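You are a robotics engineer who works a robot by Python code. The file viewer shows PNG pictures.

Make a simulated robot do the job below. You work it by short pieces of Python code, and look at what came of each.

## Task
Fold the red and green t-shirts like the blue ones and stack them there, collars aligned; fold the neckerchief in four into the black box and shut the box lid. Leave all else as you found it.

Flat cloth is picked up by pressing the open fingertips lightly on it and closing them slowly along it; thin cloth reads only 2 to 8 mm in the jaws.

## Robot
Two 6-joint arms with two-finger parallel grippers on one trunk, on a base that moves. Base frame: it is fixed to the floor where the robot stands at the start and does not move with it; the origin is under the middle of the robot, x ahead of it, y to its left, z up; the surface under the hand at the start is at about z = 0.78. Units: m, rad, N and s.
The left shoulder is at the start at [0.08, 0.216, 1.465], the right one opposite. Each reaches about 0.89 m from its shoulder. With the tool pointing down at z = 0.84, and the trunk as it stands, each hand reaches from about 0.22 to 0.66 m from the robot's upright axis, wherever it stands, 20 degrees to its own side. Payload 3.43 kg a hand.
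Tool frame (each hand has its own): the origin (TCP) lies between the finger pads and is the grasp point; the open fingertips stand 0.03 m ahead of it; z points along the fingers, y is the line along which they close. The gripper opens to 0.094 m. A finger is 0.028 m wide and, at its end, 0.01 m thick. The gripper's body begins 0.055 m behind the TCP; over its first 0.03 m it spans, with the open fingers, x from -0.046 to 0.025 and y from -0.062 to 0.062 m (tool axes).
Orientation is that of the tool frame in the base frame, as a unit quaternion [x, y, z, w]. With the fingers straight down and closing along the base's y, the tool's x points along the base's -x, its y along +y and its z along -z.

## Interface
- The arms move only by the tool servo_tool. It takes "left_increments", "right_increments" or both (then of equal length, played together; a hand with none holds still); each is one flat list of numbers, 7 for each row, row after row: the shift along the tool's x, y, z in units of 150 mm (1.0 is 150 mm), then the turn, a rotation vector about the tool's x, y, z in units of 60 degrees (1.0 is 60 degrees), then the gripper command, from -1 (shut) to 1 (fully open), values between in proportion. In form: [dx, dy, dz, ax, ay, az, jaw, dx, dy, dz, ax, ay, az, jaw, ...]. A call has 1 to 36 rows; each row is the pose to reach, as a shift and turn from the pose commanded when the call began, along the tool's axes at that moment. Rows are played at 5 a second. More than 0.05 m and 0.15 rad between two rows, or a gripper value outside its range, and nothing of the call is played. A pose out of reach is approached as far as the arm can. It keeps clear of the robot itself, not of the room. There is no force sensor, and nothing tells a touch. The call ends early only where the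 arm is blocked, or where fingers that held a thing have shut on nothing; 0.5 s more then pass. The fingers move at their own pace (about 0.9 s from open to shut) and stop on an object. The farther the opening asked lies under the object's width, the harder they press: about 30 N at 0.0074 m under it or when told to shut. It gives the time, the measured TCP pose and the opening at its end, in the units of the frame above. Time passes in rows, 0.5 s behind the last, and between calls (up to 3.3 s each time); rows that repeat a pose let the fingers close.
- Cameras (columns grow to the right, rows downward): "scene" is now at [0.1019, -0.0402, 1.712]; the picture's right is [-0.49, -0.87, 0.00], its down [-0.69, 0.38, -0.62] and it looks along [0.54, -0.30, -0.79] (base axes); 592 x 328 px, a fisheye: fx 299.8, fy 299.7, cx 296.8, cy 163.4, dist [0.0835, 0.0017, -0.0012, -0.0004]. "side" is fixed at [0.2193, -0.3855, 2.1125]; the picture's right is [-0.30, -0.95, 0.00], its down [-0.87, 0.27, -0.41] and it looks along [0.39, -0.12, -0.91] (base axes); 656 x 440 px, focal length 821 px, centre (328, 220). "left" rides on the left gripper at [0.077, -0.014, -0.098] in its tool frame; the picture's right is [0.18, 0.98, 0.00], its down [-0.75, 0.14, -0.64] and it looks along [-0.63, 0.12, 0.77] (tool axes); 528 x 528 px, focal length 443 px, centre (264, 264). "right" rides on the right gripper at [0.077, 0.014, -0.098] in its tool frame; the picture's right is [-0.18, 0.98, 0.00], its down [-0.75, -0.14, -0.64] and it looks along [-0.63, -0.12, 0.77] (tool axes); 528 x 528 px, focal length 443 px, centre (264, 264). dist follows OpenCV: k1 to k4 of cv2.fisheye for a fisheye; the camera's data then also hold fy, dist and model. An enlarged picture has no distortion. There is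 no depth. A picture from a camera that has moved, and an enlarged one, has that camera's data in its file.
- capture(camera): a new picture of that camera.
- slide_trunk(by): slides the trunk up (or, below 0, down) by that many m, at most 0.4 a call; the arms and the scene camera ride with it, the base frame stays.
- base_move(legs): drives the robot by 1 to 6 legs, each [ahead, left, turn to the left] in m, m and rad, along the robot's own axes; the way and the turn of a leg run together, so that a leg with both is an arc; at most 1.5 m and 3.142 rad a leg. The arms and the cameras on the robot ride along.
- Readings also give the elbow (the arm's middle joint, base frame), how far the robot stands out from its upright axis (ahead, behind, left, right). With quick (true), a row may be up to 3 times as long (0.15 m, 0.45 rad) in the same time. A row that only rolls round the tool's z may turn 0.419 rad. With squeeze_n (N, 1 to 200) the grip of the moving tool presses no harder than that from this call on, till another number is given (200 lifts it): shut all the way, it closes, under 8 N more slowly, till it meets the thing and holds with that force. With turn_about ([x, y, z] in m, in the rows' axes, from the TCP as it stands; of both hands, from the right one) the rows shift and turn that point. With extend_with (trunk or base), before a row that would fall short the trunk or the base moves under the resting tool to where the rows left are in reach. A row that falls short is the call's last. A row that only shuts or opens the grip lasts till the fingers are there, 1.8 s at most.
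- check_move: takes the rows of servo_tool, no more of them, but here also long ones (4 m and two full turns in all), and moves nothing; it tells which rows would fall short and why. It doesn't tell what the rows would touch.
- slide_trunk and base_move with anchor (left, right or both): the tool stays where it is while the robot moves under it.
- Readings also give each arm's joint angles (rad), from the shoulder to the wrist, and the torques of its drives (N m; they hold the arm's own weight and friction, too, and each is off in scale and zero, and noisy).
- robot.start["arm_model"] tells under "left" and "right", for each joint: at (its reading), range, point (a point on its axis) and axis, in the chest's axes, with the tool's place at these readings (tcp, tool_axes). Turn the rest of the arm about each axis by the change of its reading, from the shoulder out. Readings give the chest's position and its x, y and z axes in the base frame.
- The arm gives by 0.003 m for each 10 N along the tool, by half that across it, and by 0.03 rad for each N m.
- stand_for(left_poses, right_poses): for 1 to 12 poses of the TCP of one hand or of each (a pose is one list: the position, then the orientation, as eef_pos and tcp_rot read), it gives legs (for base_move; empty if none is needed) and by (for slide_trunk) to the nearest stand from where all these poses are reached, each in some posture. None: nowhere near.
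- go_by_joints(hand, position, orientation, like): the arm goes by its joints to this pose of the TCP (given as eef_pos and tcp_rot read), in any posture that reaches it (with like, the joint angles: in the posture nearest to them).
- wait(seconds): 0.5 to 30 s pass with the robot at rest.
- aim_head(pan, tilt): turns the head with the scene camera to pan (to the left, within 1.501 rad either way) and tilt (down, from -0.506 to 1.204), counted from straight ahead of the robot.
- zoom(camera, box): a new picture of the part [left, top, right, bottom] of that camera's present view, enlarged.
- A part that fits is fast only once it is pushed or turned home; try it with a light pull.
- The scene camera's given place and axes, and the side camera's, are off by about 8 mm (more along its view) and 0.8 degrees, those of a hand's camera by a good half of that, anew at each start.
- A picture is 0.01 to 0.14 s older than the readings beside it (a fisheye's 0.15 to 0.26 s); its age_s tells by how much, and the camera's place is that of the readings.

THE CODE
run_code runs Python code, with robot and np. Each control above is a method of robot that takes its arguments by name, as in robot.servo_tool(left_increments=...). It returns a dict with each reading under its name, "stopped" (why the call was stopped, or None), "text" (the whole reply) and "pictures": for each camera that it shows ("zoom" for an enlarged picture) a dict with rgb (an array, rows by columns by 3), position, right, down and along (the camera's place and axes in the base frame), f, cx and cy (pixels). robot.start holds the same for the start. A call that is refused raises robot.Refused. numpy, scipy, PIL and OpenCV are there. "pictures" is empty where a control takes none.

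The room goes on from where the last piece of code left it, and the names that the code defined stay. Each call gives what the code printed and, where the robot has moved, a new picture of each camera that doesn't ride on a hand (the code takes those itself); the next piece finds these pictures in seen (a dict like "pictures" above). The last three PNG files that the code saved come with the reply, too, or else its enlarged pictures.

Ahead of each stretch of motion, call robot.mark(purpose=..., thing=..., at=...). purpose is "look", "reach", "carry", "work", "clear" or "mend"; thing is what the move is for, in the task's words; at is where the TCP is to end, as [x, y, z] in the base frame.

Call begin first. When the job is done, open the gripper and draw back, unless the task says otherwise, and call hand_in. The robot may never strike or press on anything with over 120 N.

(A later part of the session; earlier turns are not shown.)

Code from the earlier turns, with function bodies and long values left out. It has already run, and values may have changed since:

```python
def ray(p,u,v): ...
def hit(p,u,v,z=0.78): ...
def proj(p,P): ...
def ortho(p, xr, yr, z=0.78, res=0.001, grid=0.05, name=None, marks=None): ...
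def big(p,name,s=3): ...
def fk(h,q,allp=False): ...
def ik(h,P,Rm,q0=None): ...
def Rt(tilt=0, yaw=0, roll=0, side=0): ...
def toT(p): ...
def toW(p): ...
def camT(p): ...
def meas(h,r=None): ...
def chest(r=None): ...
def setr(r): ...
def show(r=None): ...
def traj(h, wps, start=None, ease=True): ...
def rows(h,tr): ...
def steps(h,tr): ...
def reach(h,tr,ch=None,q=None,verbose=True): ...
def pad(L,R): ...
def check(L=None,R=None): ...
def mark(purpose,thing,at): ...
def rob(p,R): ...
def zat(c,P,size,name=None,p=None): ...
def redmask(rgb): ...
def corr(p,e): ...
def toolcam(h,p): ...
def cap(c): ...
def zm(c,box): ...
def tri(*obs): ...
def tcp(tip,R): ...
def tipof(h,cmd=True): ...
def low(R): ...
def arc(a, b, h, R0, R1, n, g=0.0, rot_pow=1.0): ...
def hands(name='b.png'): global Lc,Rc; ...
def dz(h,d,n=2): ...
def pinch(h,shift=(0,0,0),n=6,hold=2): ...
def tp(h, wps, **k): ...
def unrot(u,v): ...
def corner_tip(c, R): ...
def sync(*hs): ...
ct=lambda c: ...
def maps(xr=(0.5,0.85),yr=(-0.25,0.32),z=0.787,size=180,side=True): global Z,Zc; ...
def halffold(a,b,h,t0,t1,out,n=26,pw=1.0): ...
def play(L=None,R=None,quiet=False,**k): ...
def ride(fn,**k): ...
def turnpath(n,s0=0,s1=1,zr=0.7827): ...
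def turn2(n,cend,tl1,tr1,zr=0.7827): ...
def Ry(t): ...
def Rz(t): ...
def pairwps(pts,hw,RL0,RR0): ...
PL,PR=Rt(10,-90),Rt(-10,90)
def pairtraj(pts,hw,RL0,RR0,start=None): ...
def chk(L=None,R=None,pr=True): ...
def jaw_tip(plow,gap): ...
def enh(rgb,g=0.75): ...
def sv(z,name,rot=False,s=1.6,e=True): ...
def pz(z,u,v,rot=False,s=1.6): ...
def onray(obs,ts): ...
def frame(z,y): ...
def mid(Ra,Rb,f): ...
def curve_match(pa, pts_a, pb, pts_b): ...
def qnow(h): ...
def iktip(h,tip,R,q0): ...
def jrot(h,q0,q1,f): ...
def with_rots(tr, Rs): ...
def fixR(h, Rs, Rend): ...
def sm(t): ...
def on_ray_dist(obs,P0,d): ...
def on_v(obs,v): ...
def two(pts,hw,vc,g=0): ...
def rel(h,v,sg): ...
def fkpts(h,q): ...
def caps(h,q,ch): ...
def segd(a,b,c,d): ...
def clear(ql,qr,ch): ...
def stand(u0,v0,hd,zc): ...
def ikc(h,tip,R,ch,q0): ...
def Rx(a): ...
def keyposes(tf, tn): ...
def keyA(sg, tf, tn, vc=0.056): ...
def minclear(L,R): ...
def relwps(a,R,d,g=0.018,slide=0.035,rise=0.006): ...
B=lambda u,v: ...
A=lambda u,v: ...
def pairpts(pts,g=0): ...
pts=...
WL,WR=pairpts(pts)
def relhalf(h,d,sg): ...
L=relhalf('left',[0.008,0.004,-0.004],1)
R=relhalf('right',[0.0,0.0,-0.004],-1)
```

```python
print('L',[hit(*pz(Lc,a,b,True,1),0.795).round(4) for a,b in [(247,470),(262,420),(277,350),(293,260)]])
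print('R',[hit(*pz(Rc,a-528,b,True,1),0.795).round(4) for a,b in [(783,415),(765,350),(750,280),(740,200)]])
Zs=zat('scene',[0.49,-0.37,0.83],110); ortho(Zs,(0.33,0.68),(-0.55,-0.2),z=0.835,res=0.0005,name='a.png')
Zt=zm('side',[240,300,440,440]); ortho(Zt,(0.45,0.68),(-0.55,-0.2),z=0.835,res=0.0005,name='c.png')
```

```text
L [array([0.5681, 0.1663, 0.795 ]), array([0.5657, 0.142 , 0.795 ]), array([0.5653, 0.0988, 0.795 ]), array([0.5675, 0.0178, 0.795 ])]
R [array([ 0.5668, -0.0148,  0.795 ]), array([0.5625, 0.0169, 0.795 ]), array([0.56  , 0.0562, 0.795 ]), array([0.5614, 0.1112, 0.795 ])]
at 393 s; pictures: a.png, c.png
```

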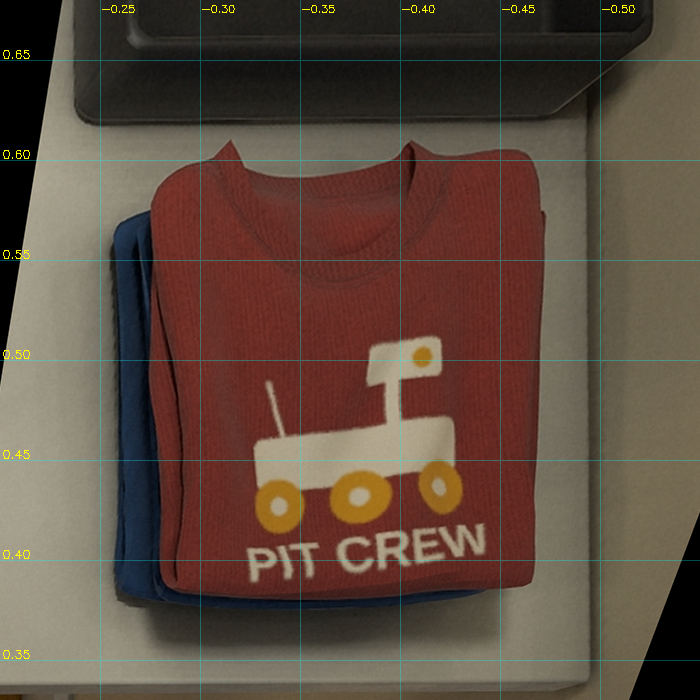

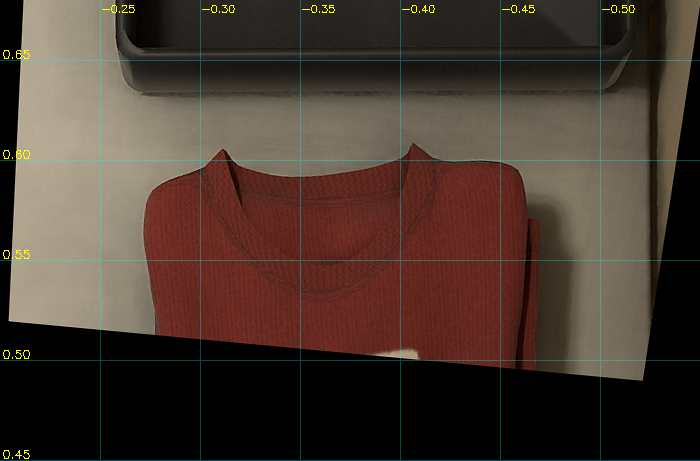

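```python
cd=np.array([np.cos(np.radians(30)),0,np.sin(np.radians(30))]); zt=np.array([np.sin(np.radians(30)),0,-np.cos(np.radians(30))])
def grab(h,v,u,P):
    Rr=Ry(30)@P; a=jaw_tip([u,v,0.7872],0.044); b=jaw_tip([u+0.012,v,0.7876],0.008)
    return tp(h,[(a-zt*0.03,Rr,0.044,4),(a,Rr,0.044,4),(b,Rr,0.006,6),(b,Rr,0,3),(b+[0.006,0,0.035],Ry(32)@P,0,4)])
L=grab('left',0.141,0.5665,PL); R=grab('right',0.005,0.5655,PR)
if minclear(L,R)>0.0 and chk(L,R):
    mark('reach','folded green t-shirt',L[13][0]); play(L,R); hands()
    Zb=zat('scene',[0.66,0.07,0.8],120); sv(Zb,'a.png')
```

```text
clear [0.05 0.04 0.03 0.03 0.03 0.03 0.03 0.03 0.03 0.03 0.03 0.03 0.03 0.03
 0.03 0.03 0.03 0.03 0.03 0.03 0.03] ik 0.0
every row is in reach
left at [0.5722 0.1456 0.8501] off cmd [-0.1 -0.6  0.4] rot err [-0.2  0.2  0.1] gap 0.0057 tq [2.73, 6.49, 0.19, 7.4, -0.01, 0.55, 0.22]
right at [0.5718 0.0096 0.8498] off cmd [ 0.5 -0.6  0.1] rot err [-0.   0.   0.1] gap 0.0067 tq [-0.28, 8.17, -0.09, 8.07, -0.59, 0.54, 0.07]
stopped None | chest [0.095 0.072 1.333] clock 398.4
at 398 s; pictures: scene, side, b.png, a.png
```

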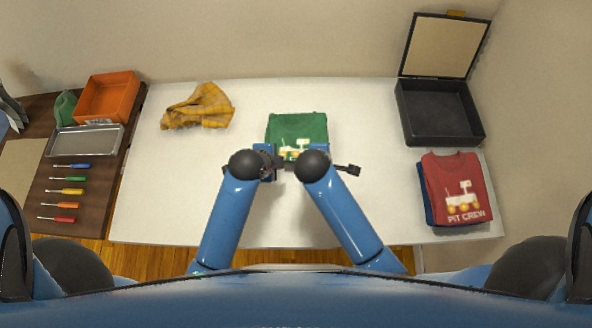

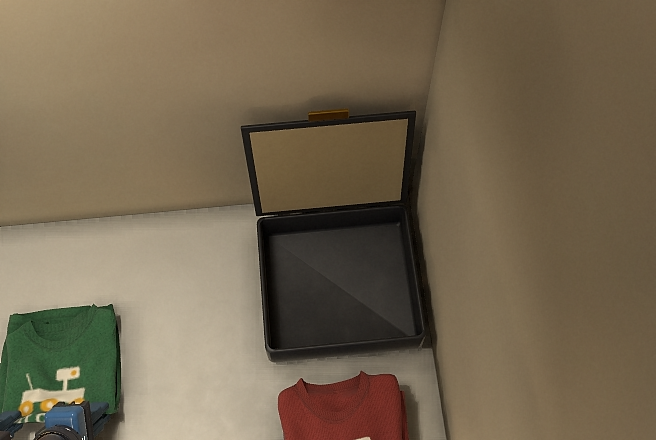

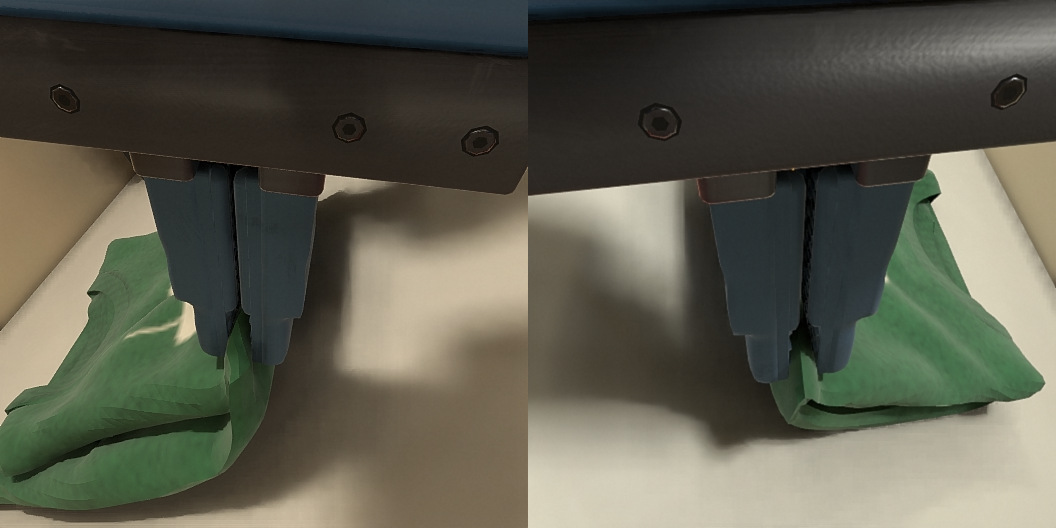

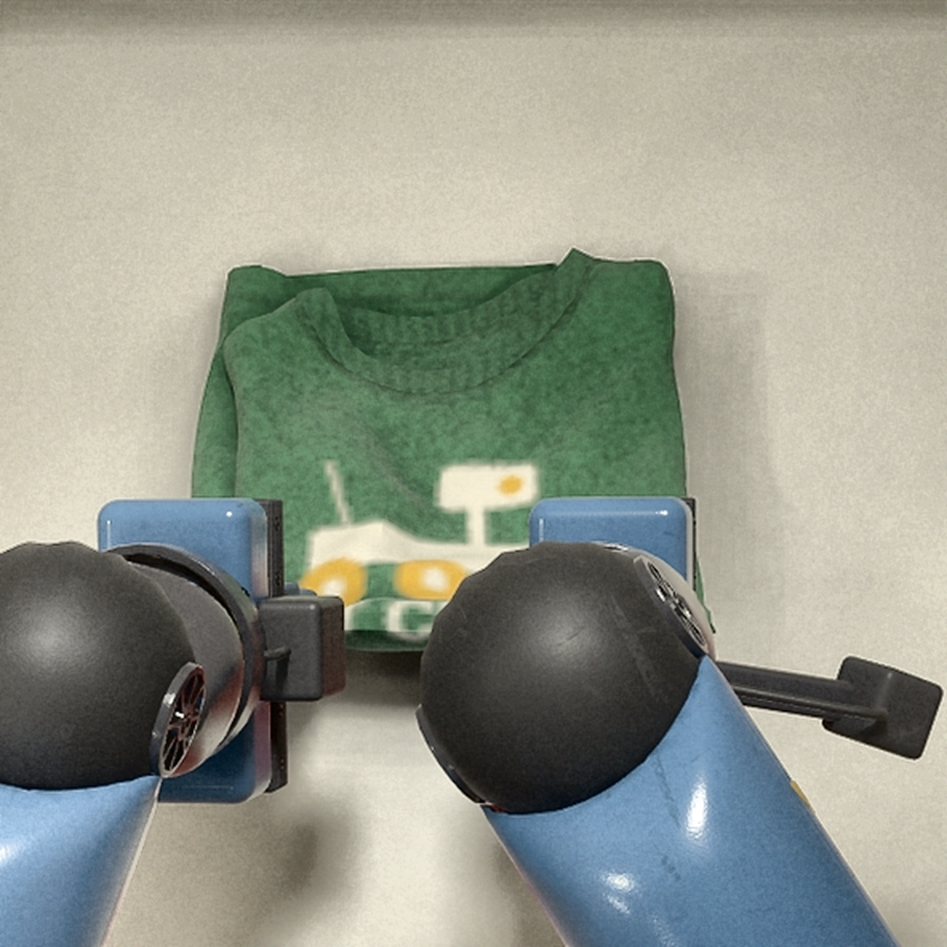

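```python
lay=[([0.585,-0.368,1.075],0,48,8),([0.578,-0.369,1.04],0,48,3),([0.555,-0.37,1.015],0,47,3),([0.505,-0.371,0.993],0,46,3),([0.46,-0.371,0.955],0,44,3),([0.43,-0.371,0.908],0,42,3),([0.405,-0.371,0.862],0,40,4),([0.37,-0.371,0.885],0,40,4)]
for zc in (1.333,1.37,1.41):
    ch=stand(-0.10,-0.17,0,zc); ql,qr=qnow('left'),qnow('right'); e=[]
    Lw,Rw=pairwps([([0.45,-0.17,1.07],0,48,1)]+lay,0.068,PL,PR)
    for a,b in zip(Lw,Rw):
        ql,e1=ikc('left',a[0],a[1],ch,ql); qr,e2=ikc('right',b[0],b[1],ch,qr); e.append((round(float(e1),3),round(float(e2),3)))
    print(zc,e)
L,R=pairtraj([([0.605,0.073,0.90],0,36,4),([0.635,0.07,0.99],0,43,4),([0.655,0.06,1.07],0,50,4)],0.068,PL,PR); minclear(L,R); chk(L,R)
```

```text
1.333 [(0.0, 0.0), (0.0, 0.0), (0.0, 0.0), (0.0, 0.0), (0.0, 0.0), (0.0, 0.0), (0.0, 0.0), (0.0, 0.0), (0.0, 0.0)]
1.37 [(0.0, 0.0), (0.0, 0.0), (0.0, 0.0), (0.0, 0.0), (0.0, 0.0), (0.0, 0.0), (0.0, 0.0), (0.0, 0.0), (0.0, 0.0)]
1.41 [(0.0, 0.0), (0.0, 0.0), (0.0, 0.0), (0.0, 0.0), (0.0, 0.0), (0.0, 0.0), (0.0, 0.0), (0.0, 0.0), (0.0, 0.0)]
clear [0.03 0.03 0.03 0.03 0.03 0.03 0.03 0.03 0.03 0.03 0.03 0.03] ik 0.0
every row is in reach
at 398 s; pictures: scene, side
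```

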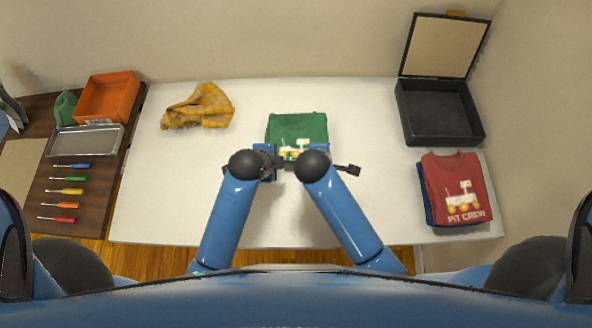

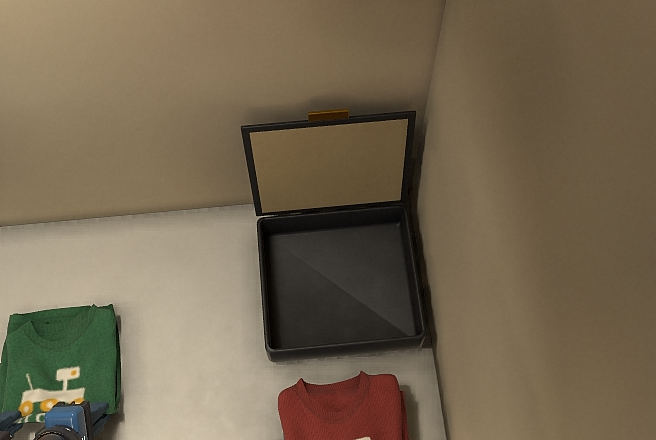

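```python
mark('carry','folded green t-shirt',[0.39,-0.371,0.885]); play(L,R,quiet=True)
c=chest()[0]; r=ride(robot.base_move,legs=[[-0.10-c[0],-0.17-c[1],0]]); show(); print(r['robot x, y, heading'],r['stands out'],tipof('left'),tipof('right'))
hands(); Zb=zat('scene',[0.5,-0.25,0.92],170); sv(Zb,'a.png')
```

```text
left at [ 0.439  -0.1077  1.0881] off cmd [0. 0. 0.] rot err [-0.2  0.2 -0.2] gap 0.0055 tq [3.0, 11.82, -0.12, 6.51, 0.03, 0.78, 0.1]
right at [ 0.4378 -0.2444  1.0886] off cmd [0. 0. 0.] rot err [-0.2 -0.  -0. ] gap 0.0065 tq [-0.77, 11.96, -0.14, 6.31, -0.51, 0.85, 0.06]
stopped None | chest [-0.099 -0.168  1.333] clock 404.0
[-0.1316, -0.1468, -0.208] [0.57, 0.36, 0.36, 0.36] [ 0.46161689 -0.11294693  1.06909757] [ 0.46045951 -0.24967451  1.06959757]
at 405 s; pictures: scene, side, b.png, a.png
```

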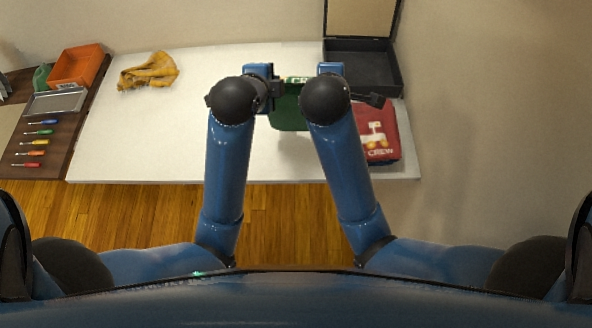

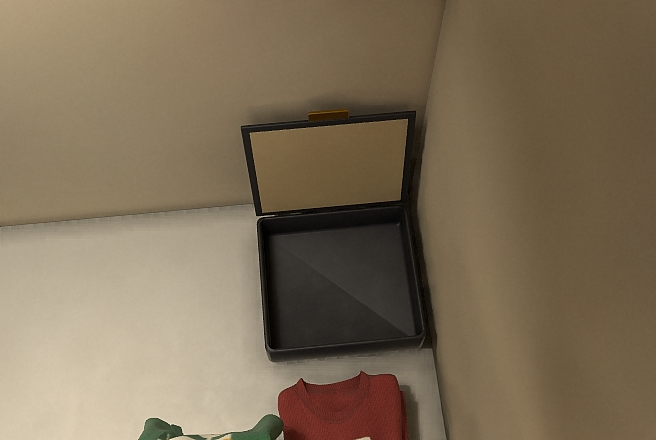

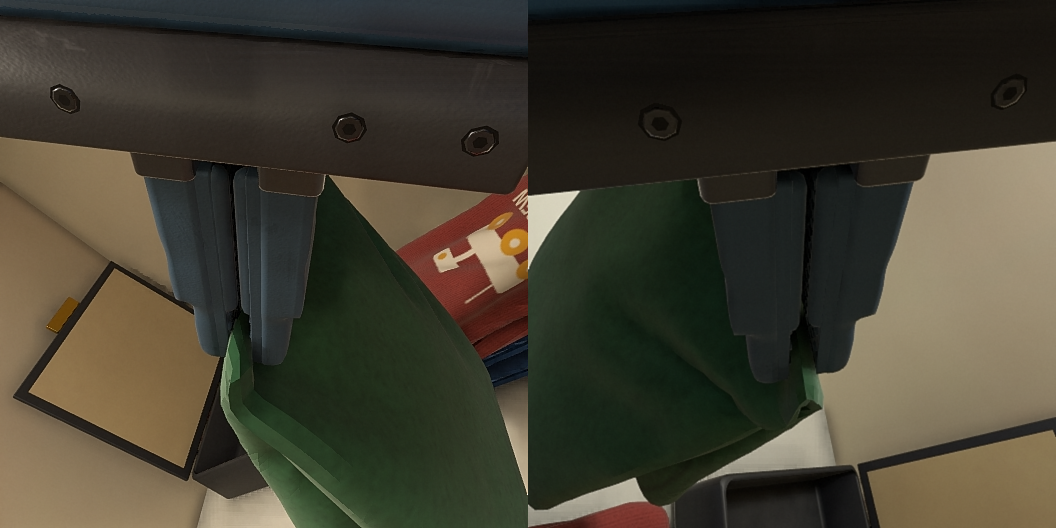

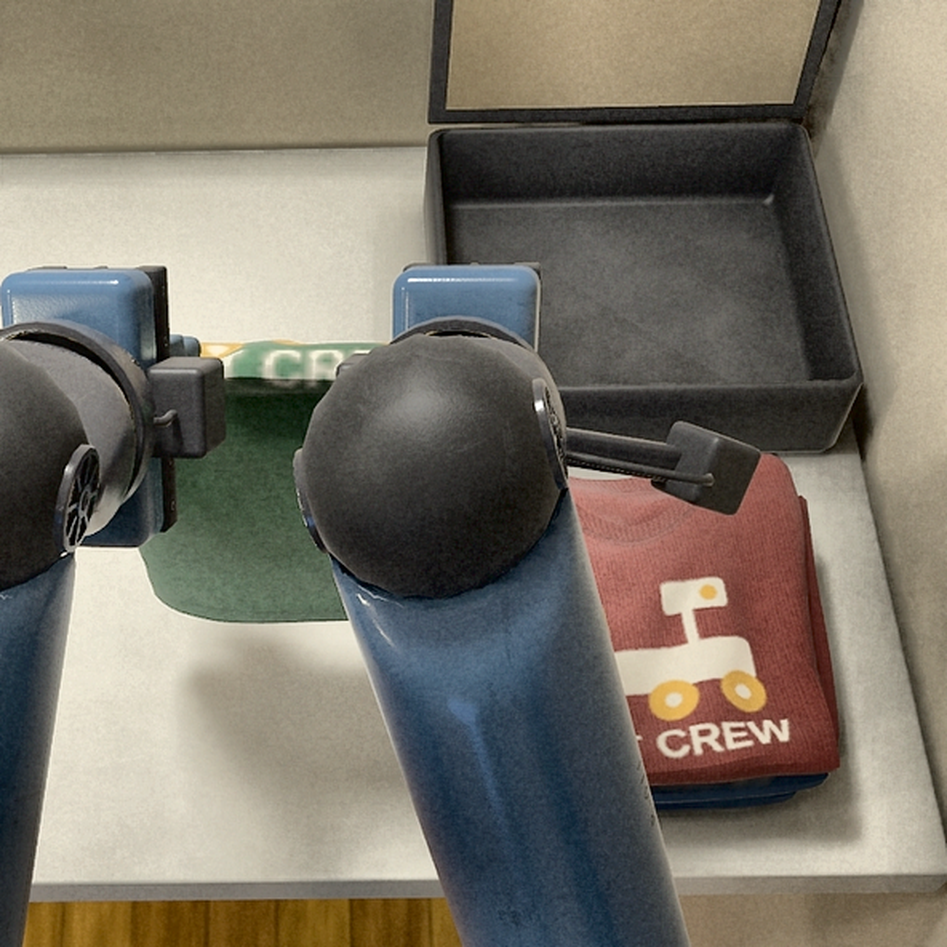

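```python
def on_u(obs,u):
    p,a,b=obs; r=ray(p,a,b); o=np.array(p['position']); return (o+r*(u-o[0])/r[0]).round(4)
for u in (0.455,0.47,0.485): print(on_u(pz(Zb,260,622),u))
print(tri(pz(Zb,260,622),pz(Lc,495,375,True,1)))
L,R=pairtraj([([0.53,-0.27,1.085],0,48,5),([0.582,-0.368,1.08],0,48,6)],0.068,PL,PR)
if minclear(L,R)>0 and chk(L,R):
    play(L,R); hands()
    Zt=zm('side',[230,240,450,440]); sv(Zt,'a.png'); Zb=zat('scene',[0.55,-0.37,0.92],130); sv(Zb,'c.png')
```

```text
[ 0.455  -0.1457  0.8806]
[ 0.47   -0.145   0.8581]
[ 0.485  -0.1442  0.8355]
(array([ 0.4218, -0.1505,  0.9495]), [10.9, 10.9])
clear [0.03 0.03 0.03 0.03 0.03 0.03 0.03 0.03 0.03 0.03 0.03] ik 0.0
every row is in reach
left at [ 0.5581 -0.297   1.1009] off cmd [-2.  -2.2  1.1] rot err [-0.1  0.1 -0.1] gap 0.0055 tq [2.71, 21.07, -0.01, 6.57, -0.3, 0.74, 0.32]
right at [ 0.5587 -0.4326  1.1009] off cmd [-1.4 -1.8  1.1] rot err [-0.  -0.4  0.1] gap 0.0065 tq [-0.74, 15.39, -0.1, 6.97, -0.18, 1.0, 0.03]
stopped None | chest [-0.1   -0.17   1.333] clock 408.2
at 409 s; pictures: scene, side, b.png, a.png, c.png
```

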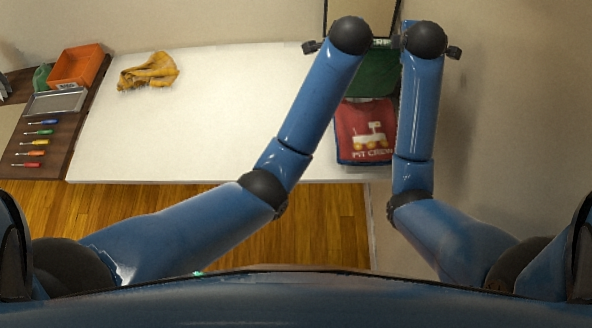

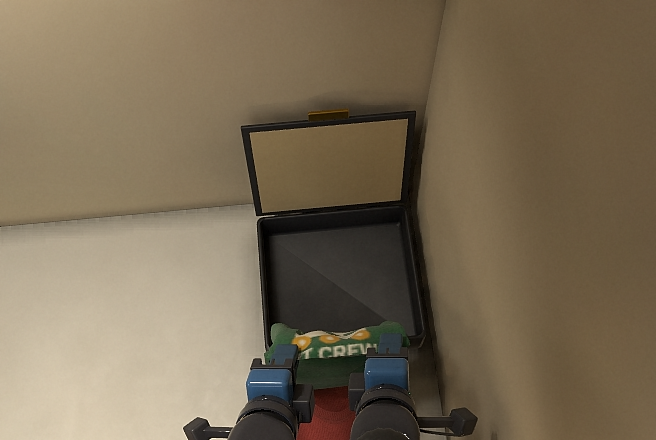

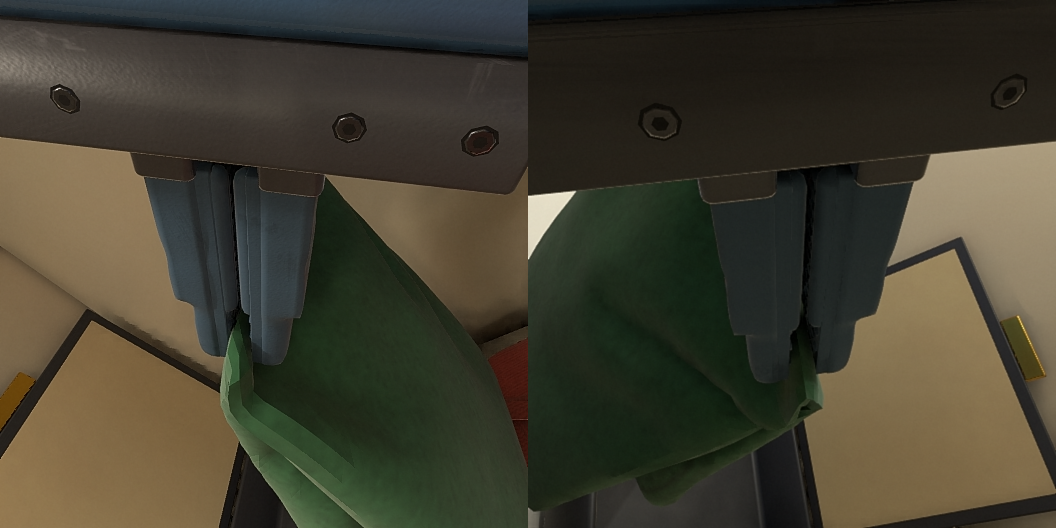

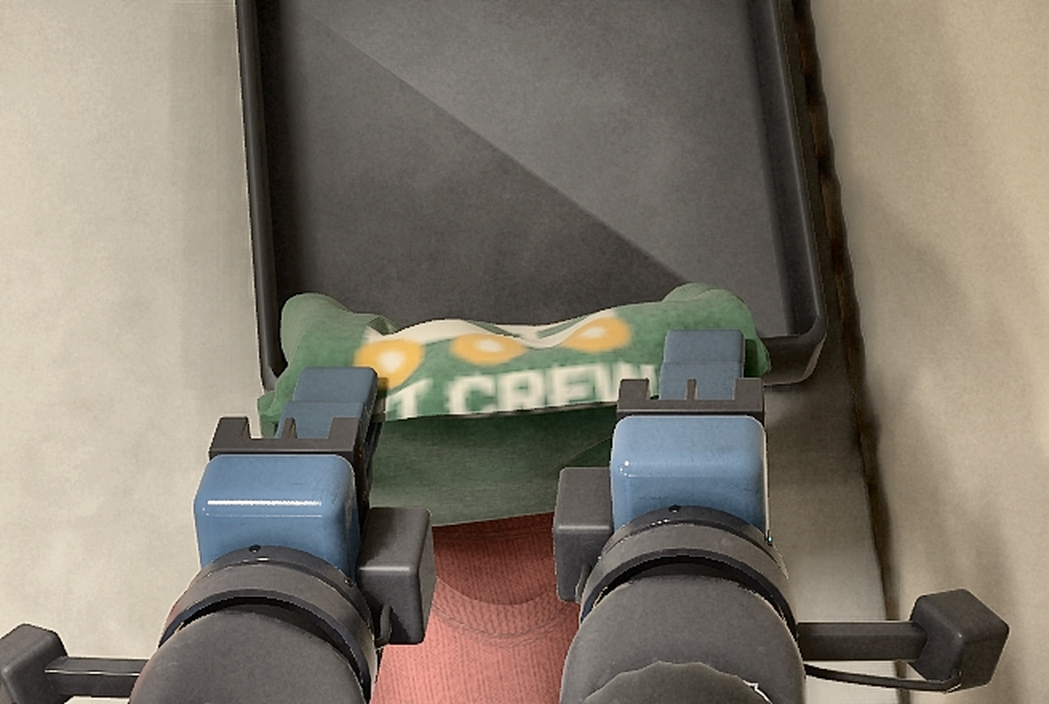

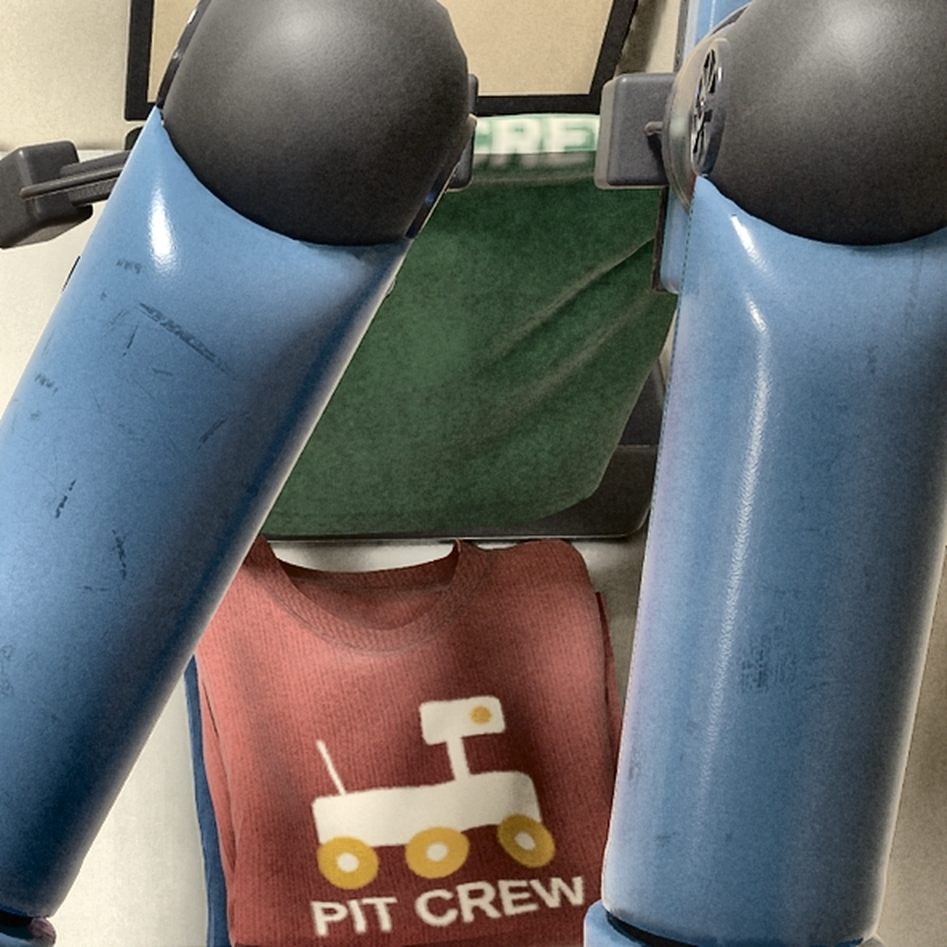

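```python
curve_match(lambda u,v: pz(Zt,u,v),[(450,524),(500,519),(545,514)],lambda u,v: pz(Zb,u,v),[(265,537),(350,538),(430,537),(500,530),(550,515),(590,497)])
print([on_v(pz(Rc,a-528,b,True,1),-0.455) for a,b in [(540,508),(655,505),(690,490)]])
```

```text
(450, 524) (array([ 0.5772, -0.3372,  0.8721]), [0.1, 0.1])
(500, 519) (array([ 0.5774, -0.3589,  0.8719]), [0.1, 0.1])
(545, 514) (array([ 0.578 , -0.3783,  0.8711]), [0.2, 0.2])
[array([ 0.6103, -0.455 ,  0.8518]), array([ 0.7427, -0.455 ,  0.7803]), array([ 0.7142, -0.455 ,  0.8636])]
at 409 s; pictures: none, as the robot has not moved
```

```python
pts=[([0.598,-0.366,1.065],0,48,3),([0.588,-0.366,1.04],0,48,3),([0.565,-0.367,1.017],0,47,3),([0.517,-0.368,0.993],0,46,3),([0.472,-0.369,0.956],0,44,3),([0.44,-0.37,0.912],0,42,3),([0.418,-0.37,0.874],0,41,4)]
L,R=pairtraj(pts,0.068,PL,PR)
if minclear(L,R)>0 and chk(L,R):
    mark('carry','folded green t-shirt',L[-1][0]); play(L,R); hands()
    Zt=zm('side',[230,280,450,440]); ortho(Zt,(0.45,0.68),(-0.55,-0.2),z=0.86,res=0.0005,name='a.png'); Zb=zat('scene',[0.52,-0.37,0.87],110); sv(Zb,'c.png')
```

```text
clear [0.03 0.03 0.03 0.03 0.03 0.03 0.03 0.03 0.03 0.03 0.03 0.03 0.03 0.03
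 0.03 0.03 0.03 0.03 0.03 0.03 0.03 0.03] ik 0.0
every row is in reach
left at [ 0.3968 -0.2991  0.8977] off cmd [-1.9 -2.3  1.4] rot err [-0.2  0.1 -0.4] gap 0.0055 tq [2.48, 13.2, -0.15, 7.56, -0.31, 0.41, 0.22]
right at [ 0.3979 -0.4353  0.8967] off cmd [-0.8 -2.5  0.4] rot err [ 0.1 -0.1  0.1] gap 0.0065 tq [-0.49, 6.18, -0.12, 8.27, -0.12, 0.79, 0.02]
stopped None | chest [-0.1   -0.171  1.333] clock 413.7
at 414 s; pictures: scene, side, b.png, a.png, c.png
```

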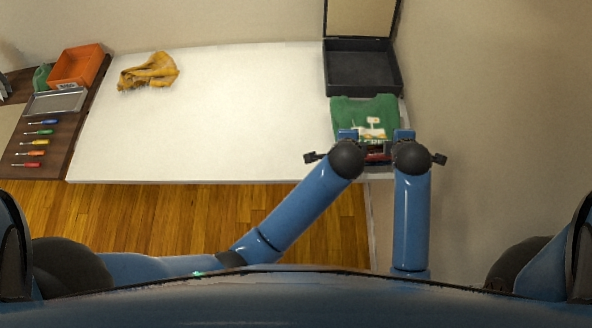

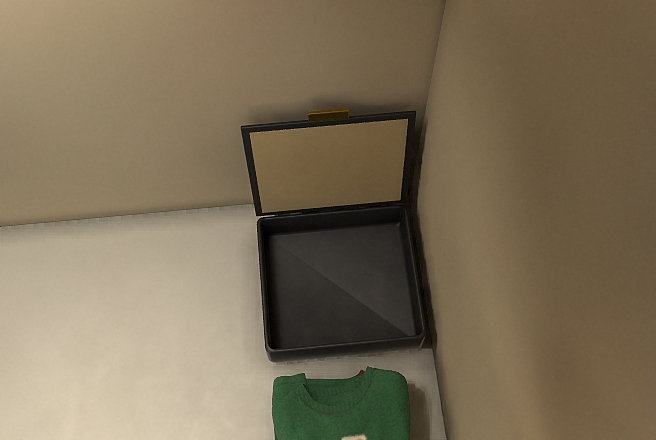

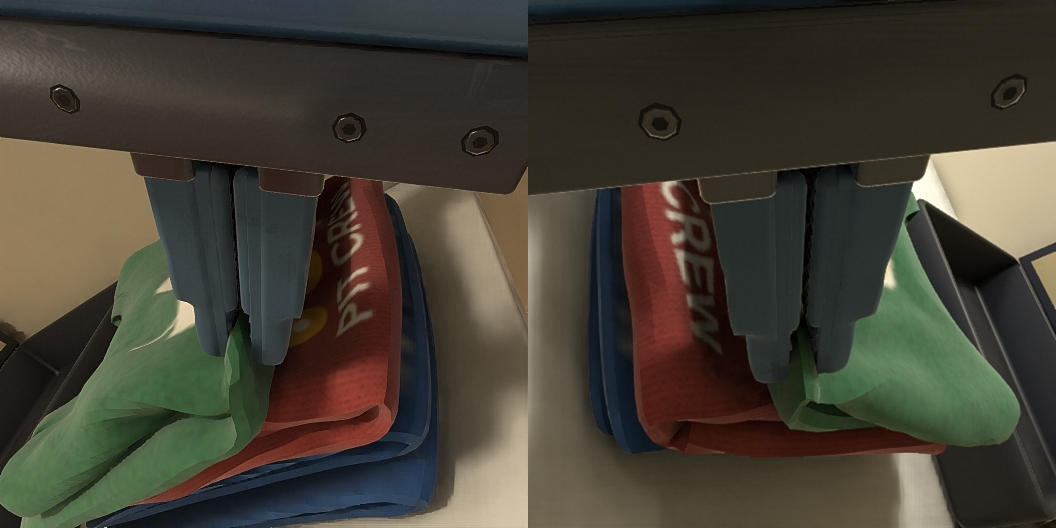

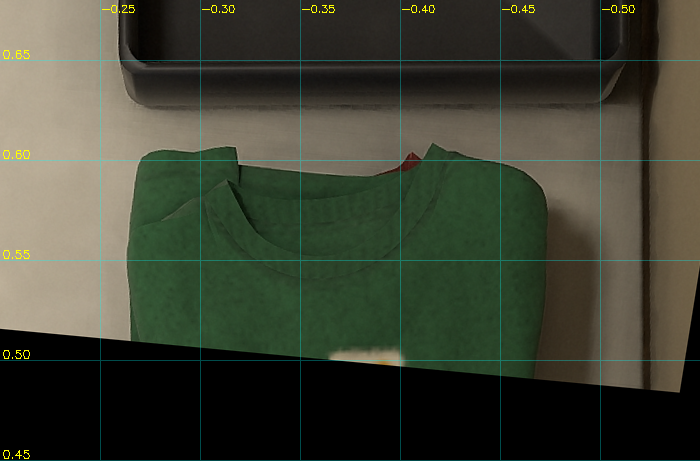

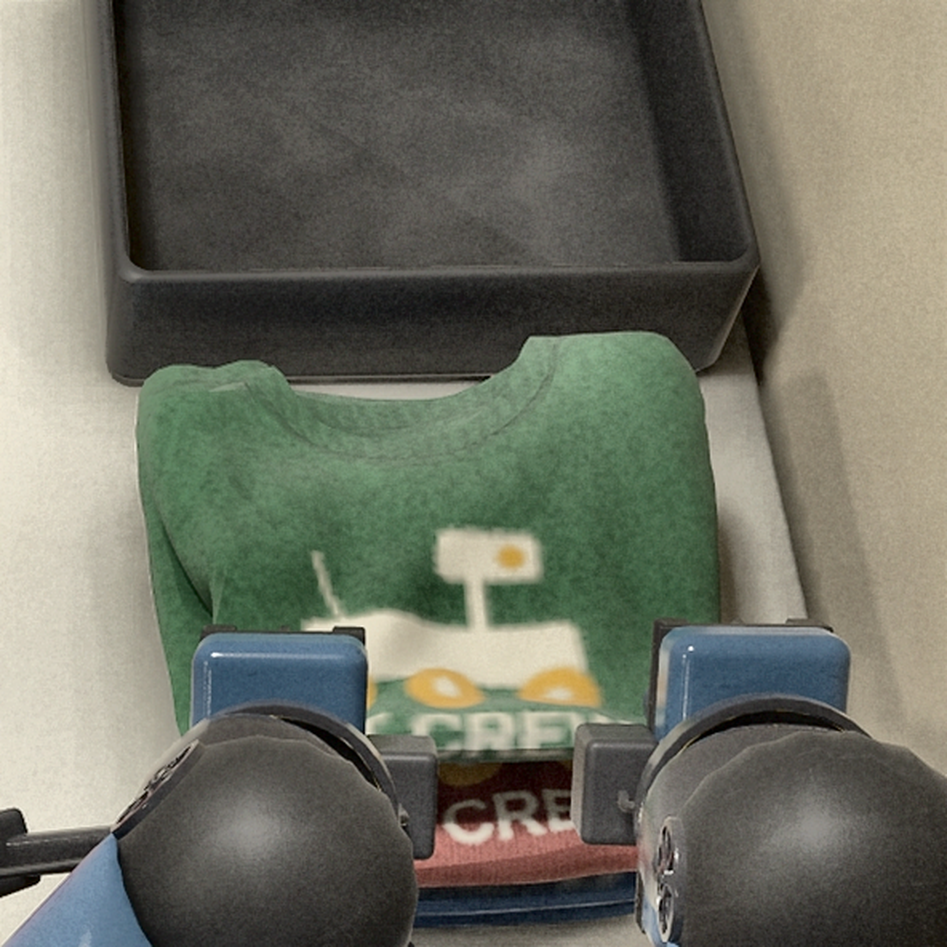

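```python
cd=np.array([np.cos(np.radians(41)),0,np.sin(np.radians(41))])
def relp(h,d,P,dv):
    a=tipof(h)+np.array(d); Rr=Ry(41)@P; b=a+cd*0.011
    return tp(h,[(a,Rr,0,3),(b,Rr,0.028,3),(b,Rr,0.03,2),(b+[-0.035,0,0.008],Rr,0.03,4),(b+[-0.045,dv*0.4,0.06],Ry(38)@P,0.03,4)])
L=relp('left',[-0.003,0,-0.012],PL,0.05); R=relp('right',[-0.007,0,-0.012],PR,0.03)
if minclear(L,R)>0 and chk(L,R):
    mark('carry','folded green t-shirt',L[2][0]); play(L[:3],R[:3],quiet=True)
    mark('clear','folded green t-shirt',L[-1][0]); play(L[3:],R[3:]); hands()
    Zt=zm('side',[230,280,450,440]); ortho(Zt,(0.45,0.68),(-0.55,-0.2),z=0.86,res=0.0005,name='a.png'); Zb=zat('scene',[0.5,-0.37,0.87],110); sv(Zb,'c.png')
```

```text
clear [0.03 0.03 0.03 0.03 0.03 0.03 0.03 0.03 0.03 0.03 0.03 0.03 0.03 0.03
 0.04 0.04] ik 0.0
every row is in reach
left at [ 0.3583 -0.2791  0.9539] off cmd [-1.8 -2.3  1.4] rot err [-0.3  0.3 -0.2] gap 0.0307 tq [2.7, 12.07, -0.63, 7.0, -0.35, 0.41, 0.2]
right at [ 0.355  -0.4232  0.953 ] off cmd [-1.1 -2.4  0.5] rot err [-0.2  0.1  0.1] gap 0.0285 tq [-0.33, 5.68, -0.16, 7.44, -0.09, 0.84, -0.04]
stopped None | chest [-0.1   -0.171  1.333] clock 417.9
at 418 s; pictures: scene, side, b.png, a.png, c.png
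```

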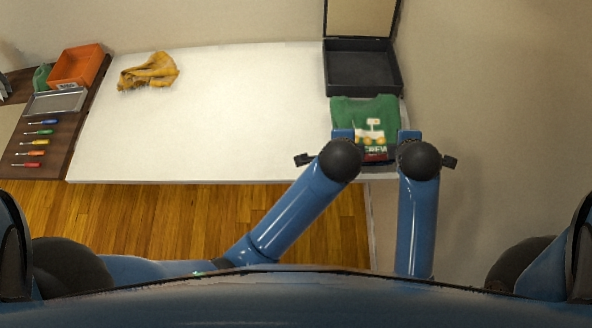

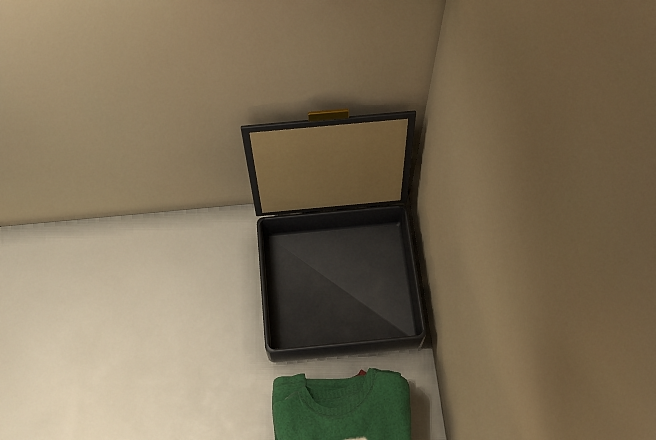

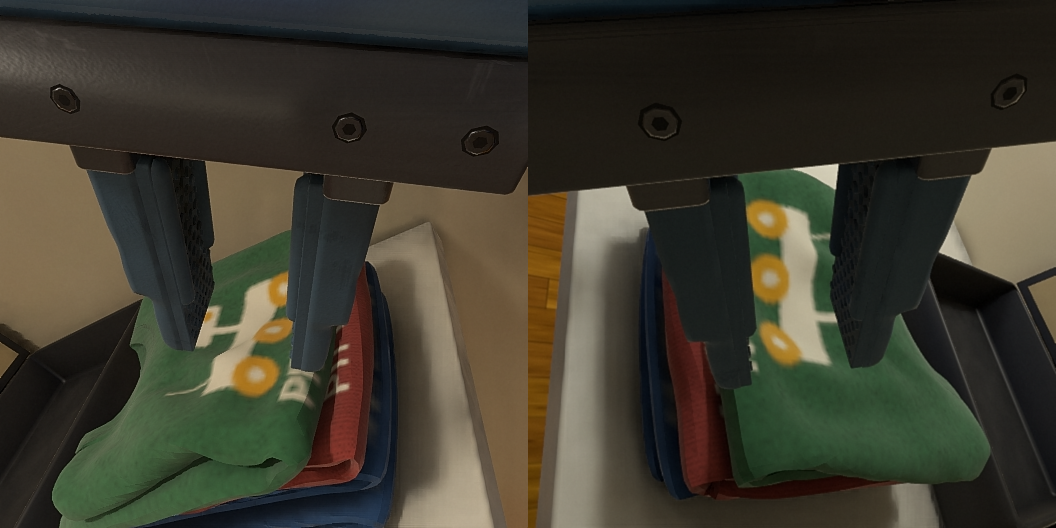

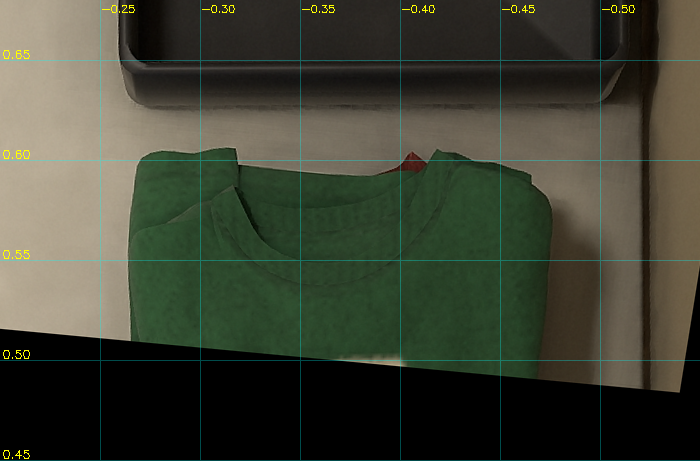

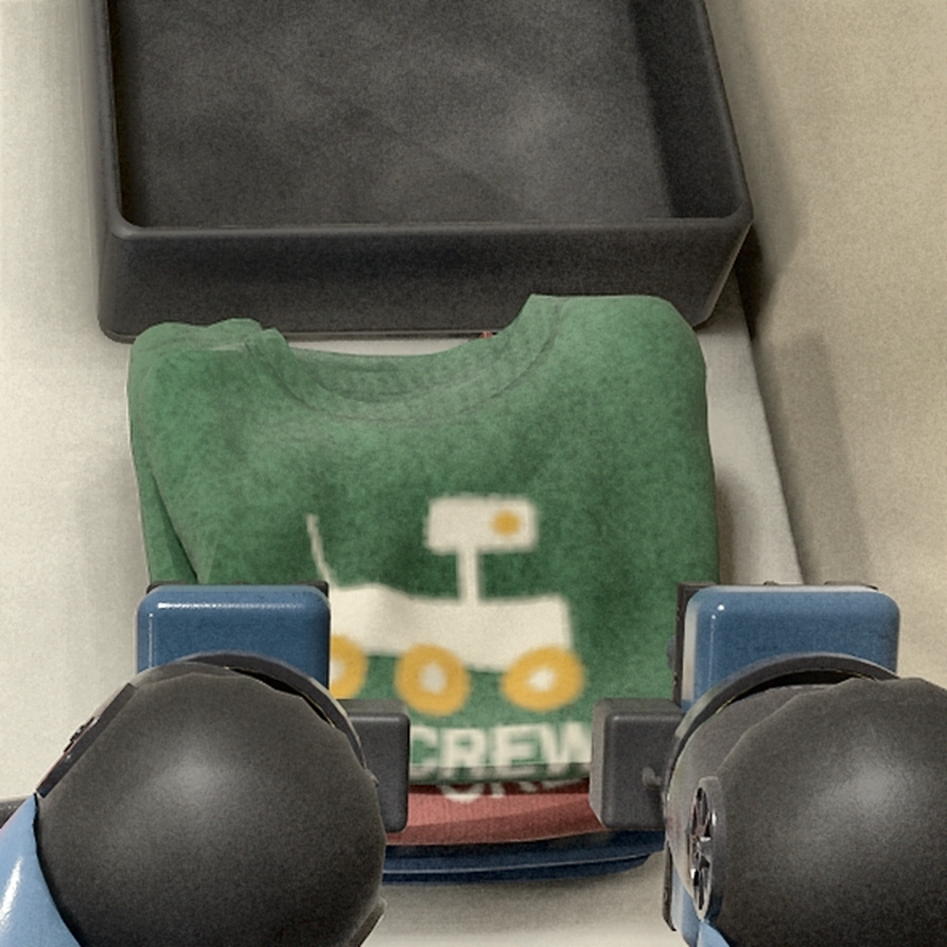

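```python
L=tp('left',[([0.40,-0.16,0.96],Ry(32)@Rt(5,-65),0.034,5),([0.42,0.04,0.96],Rt(26,-10),0.036,7)])
R=tp('right',[([0.385,-0.33,0.96],Ry(32)@Rt(-5,65),0.034,6),([0.42,-0.17,0.96],Rt(26,10),0.036,6)])
if minclear(L,R)>0 and chk(L,R):
    mark('clear','folded green t-shirt',L[-1][0]); play(L,R)
    Zb=zat('scene',[0.5,-0.37,0.87],100); sv(Zb,'c.png'); ortho(Zb,(0.33,0.68),(-0.55,-0.2),z=0.86,res=0.0005,name='a.png')
    Zn=zat('scene',[0.82,0.41,0.8],90); sv(Zn,'b.png')
```

```text
clear [0.04 0.05 0.06 0.07 0.08 0.09 0.09 0.09 0.08 0.08 0.08 0.08] ik 0.0
every row is in reach
left at [0.4055 0.04   0.9873] off cmd [-1.6 -2.3  0.3] rot err [-0.3  0.2 -0. ] gap 0.0367 tq [2.04, 10.09, 0.03, 6.42, 0.09, 0.3, 0.18]
right at [ 0.4058 -0.1744  0.9875] off cmd [-1.2 -2.1  0.5] rot err [ 0.1 -0.   0.1] gap 0.0345 tq [-0.78, 12.51, 0.01, 6.86, 0.02, 0.54, -0.05]
stopped None | chest [-0.1   -0.171  1.333] clock 421.8
at 422 s; pictures: scene, side, c.png, a.png, b.png
```

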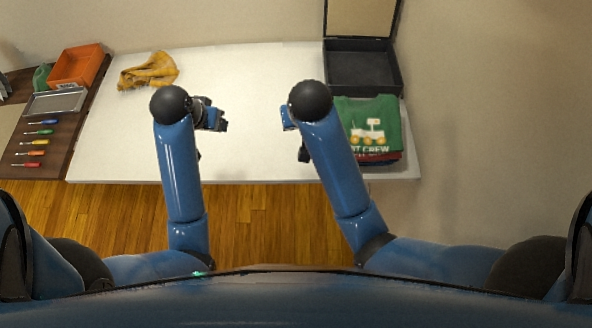

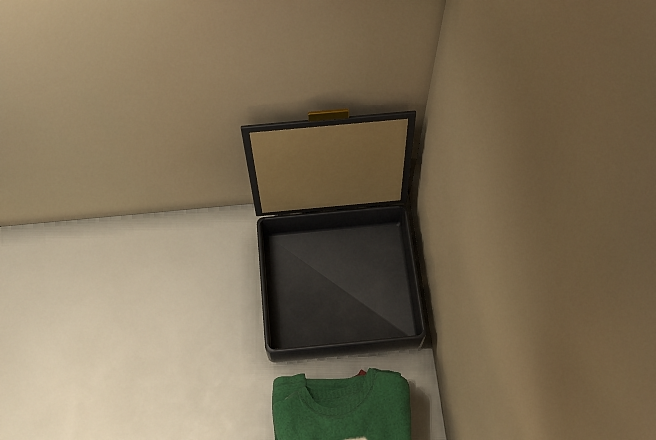

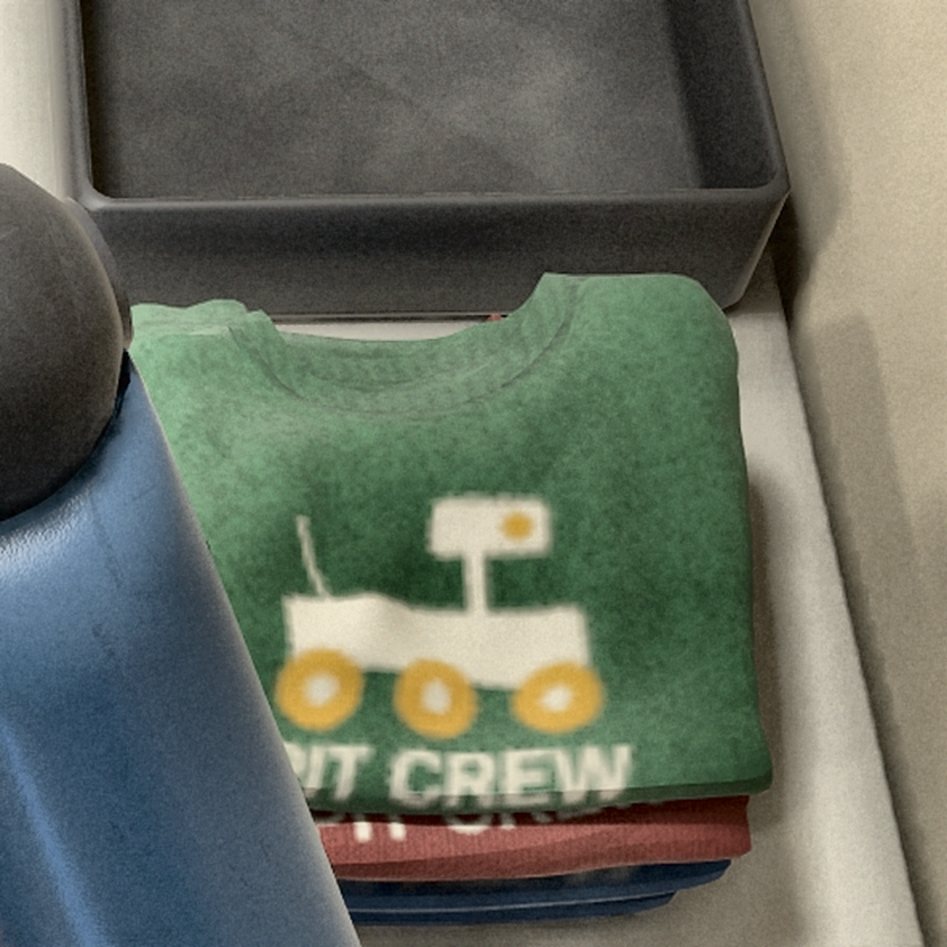

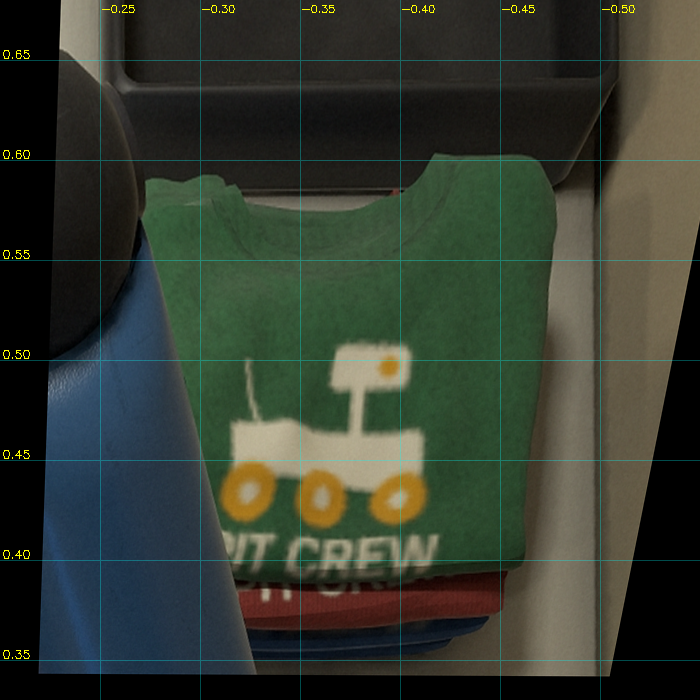

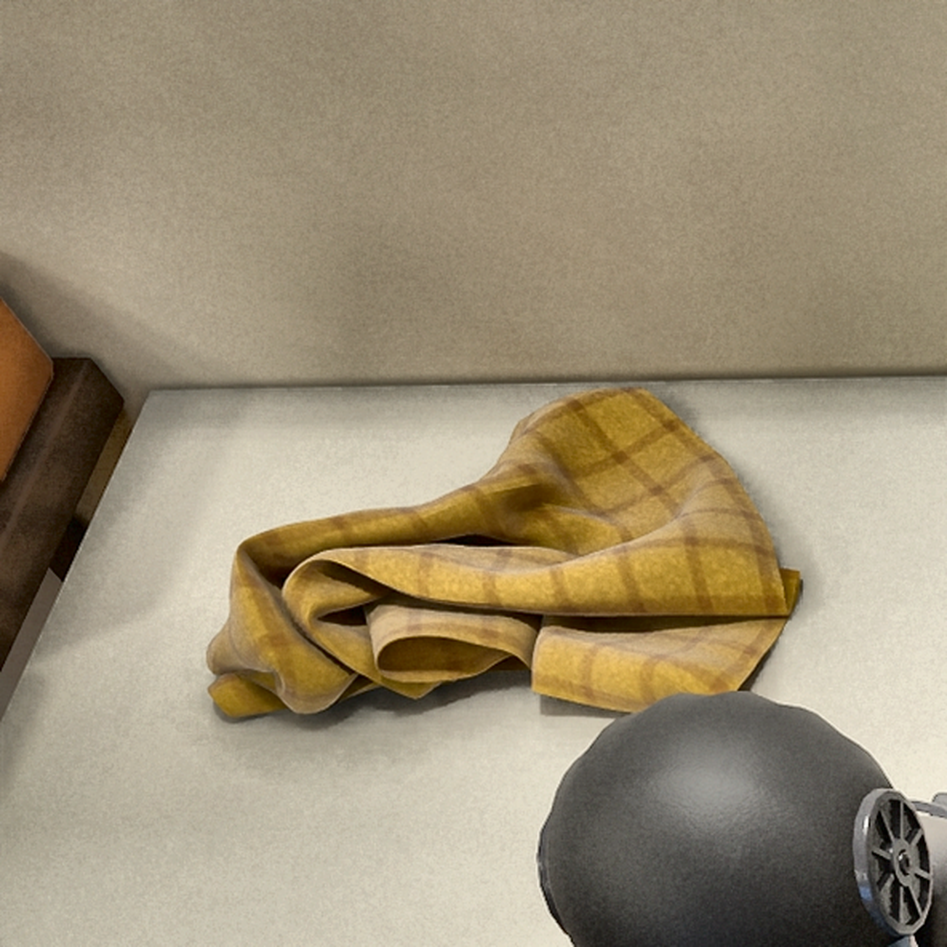

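```python
mark('reach','neckerchief',[0.64,0.43,0.98])
c=chest()[0]; r=ride(robot.base_move,legs=[[0.0,0.20,0],[0.08-c[0],0.20-c[1]-0.20,0.002]]); show(); print(r['robot x, y, heading'],r['stands out'],tipof('left'),tipof('right'))
Zn2=zat('scene',[0.82,0.41,0.8],90); sv(Zn2,'a.png'); hands()
```

```text
left at [0.5872 0.4114 0.9875] off cmd [0. 0. 0.] rot err [-0.3  0.2 -0. ] gap 0.0367 tq [2.87, 10.79, -0.02, 6.3, 0.15, 0.25, 0.26]
right at [0.587  0.1971 0.9874] off cmd [0. 0. 0.] rot err [ 0.1 -0.   0.2] gap 0.0345 tq [-0.63, 12.66, -0.23, 6.91, -0.09, 0.46, 0.01]
stopped None | chest [0.081 0.201 1.333] clock 425.9
[0.1214, 0.1832, -0.21] [0.54, 0.4, 0.38, 0.35] [0.600116   0.40910811 0.96053627] [0.59993968 0.19940808 0.96043415]
at 426 s; pictures: scene, side, a.png, b.png
```

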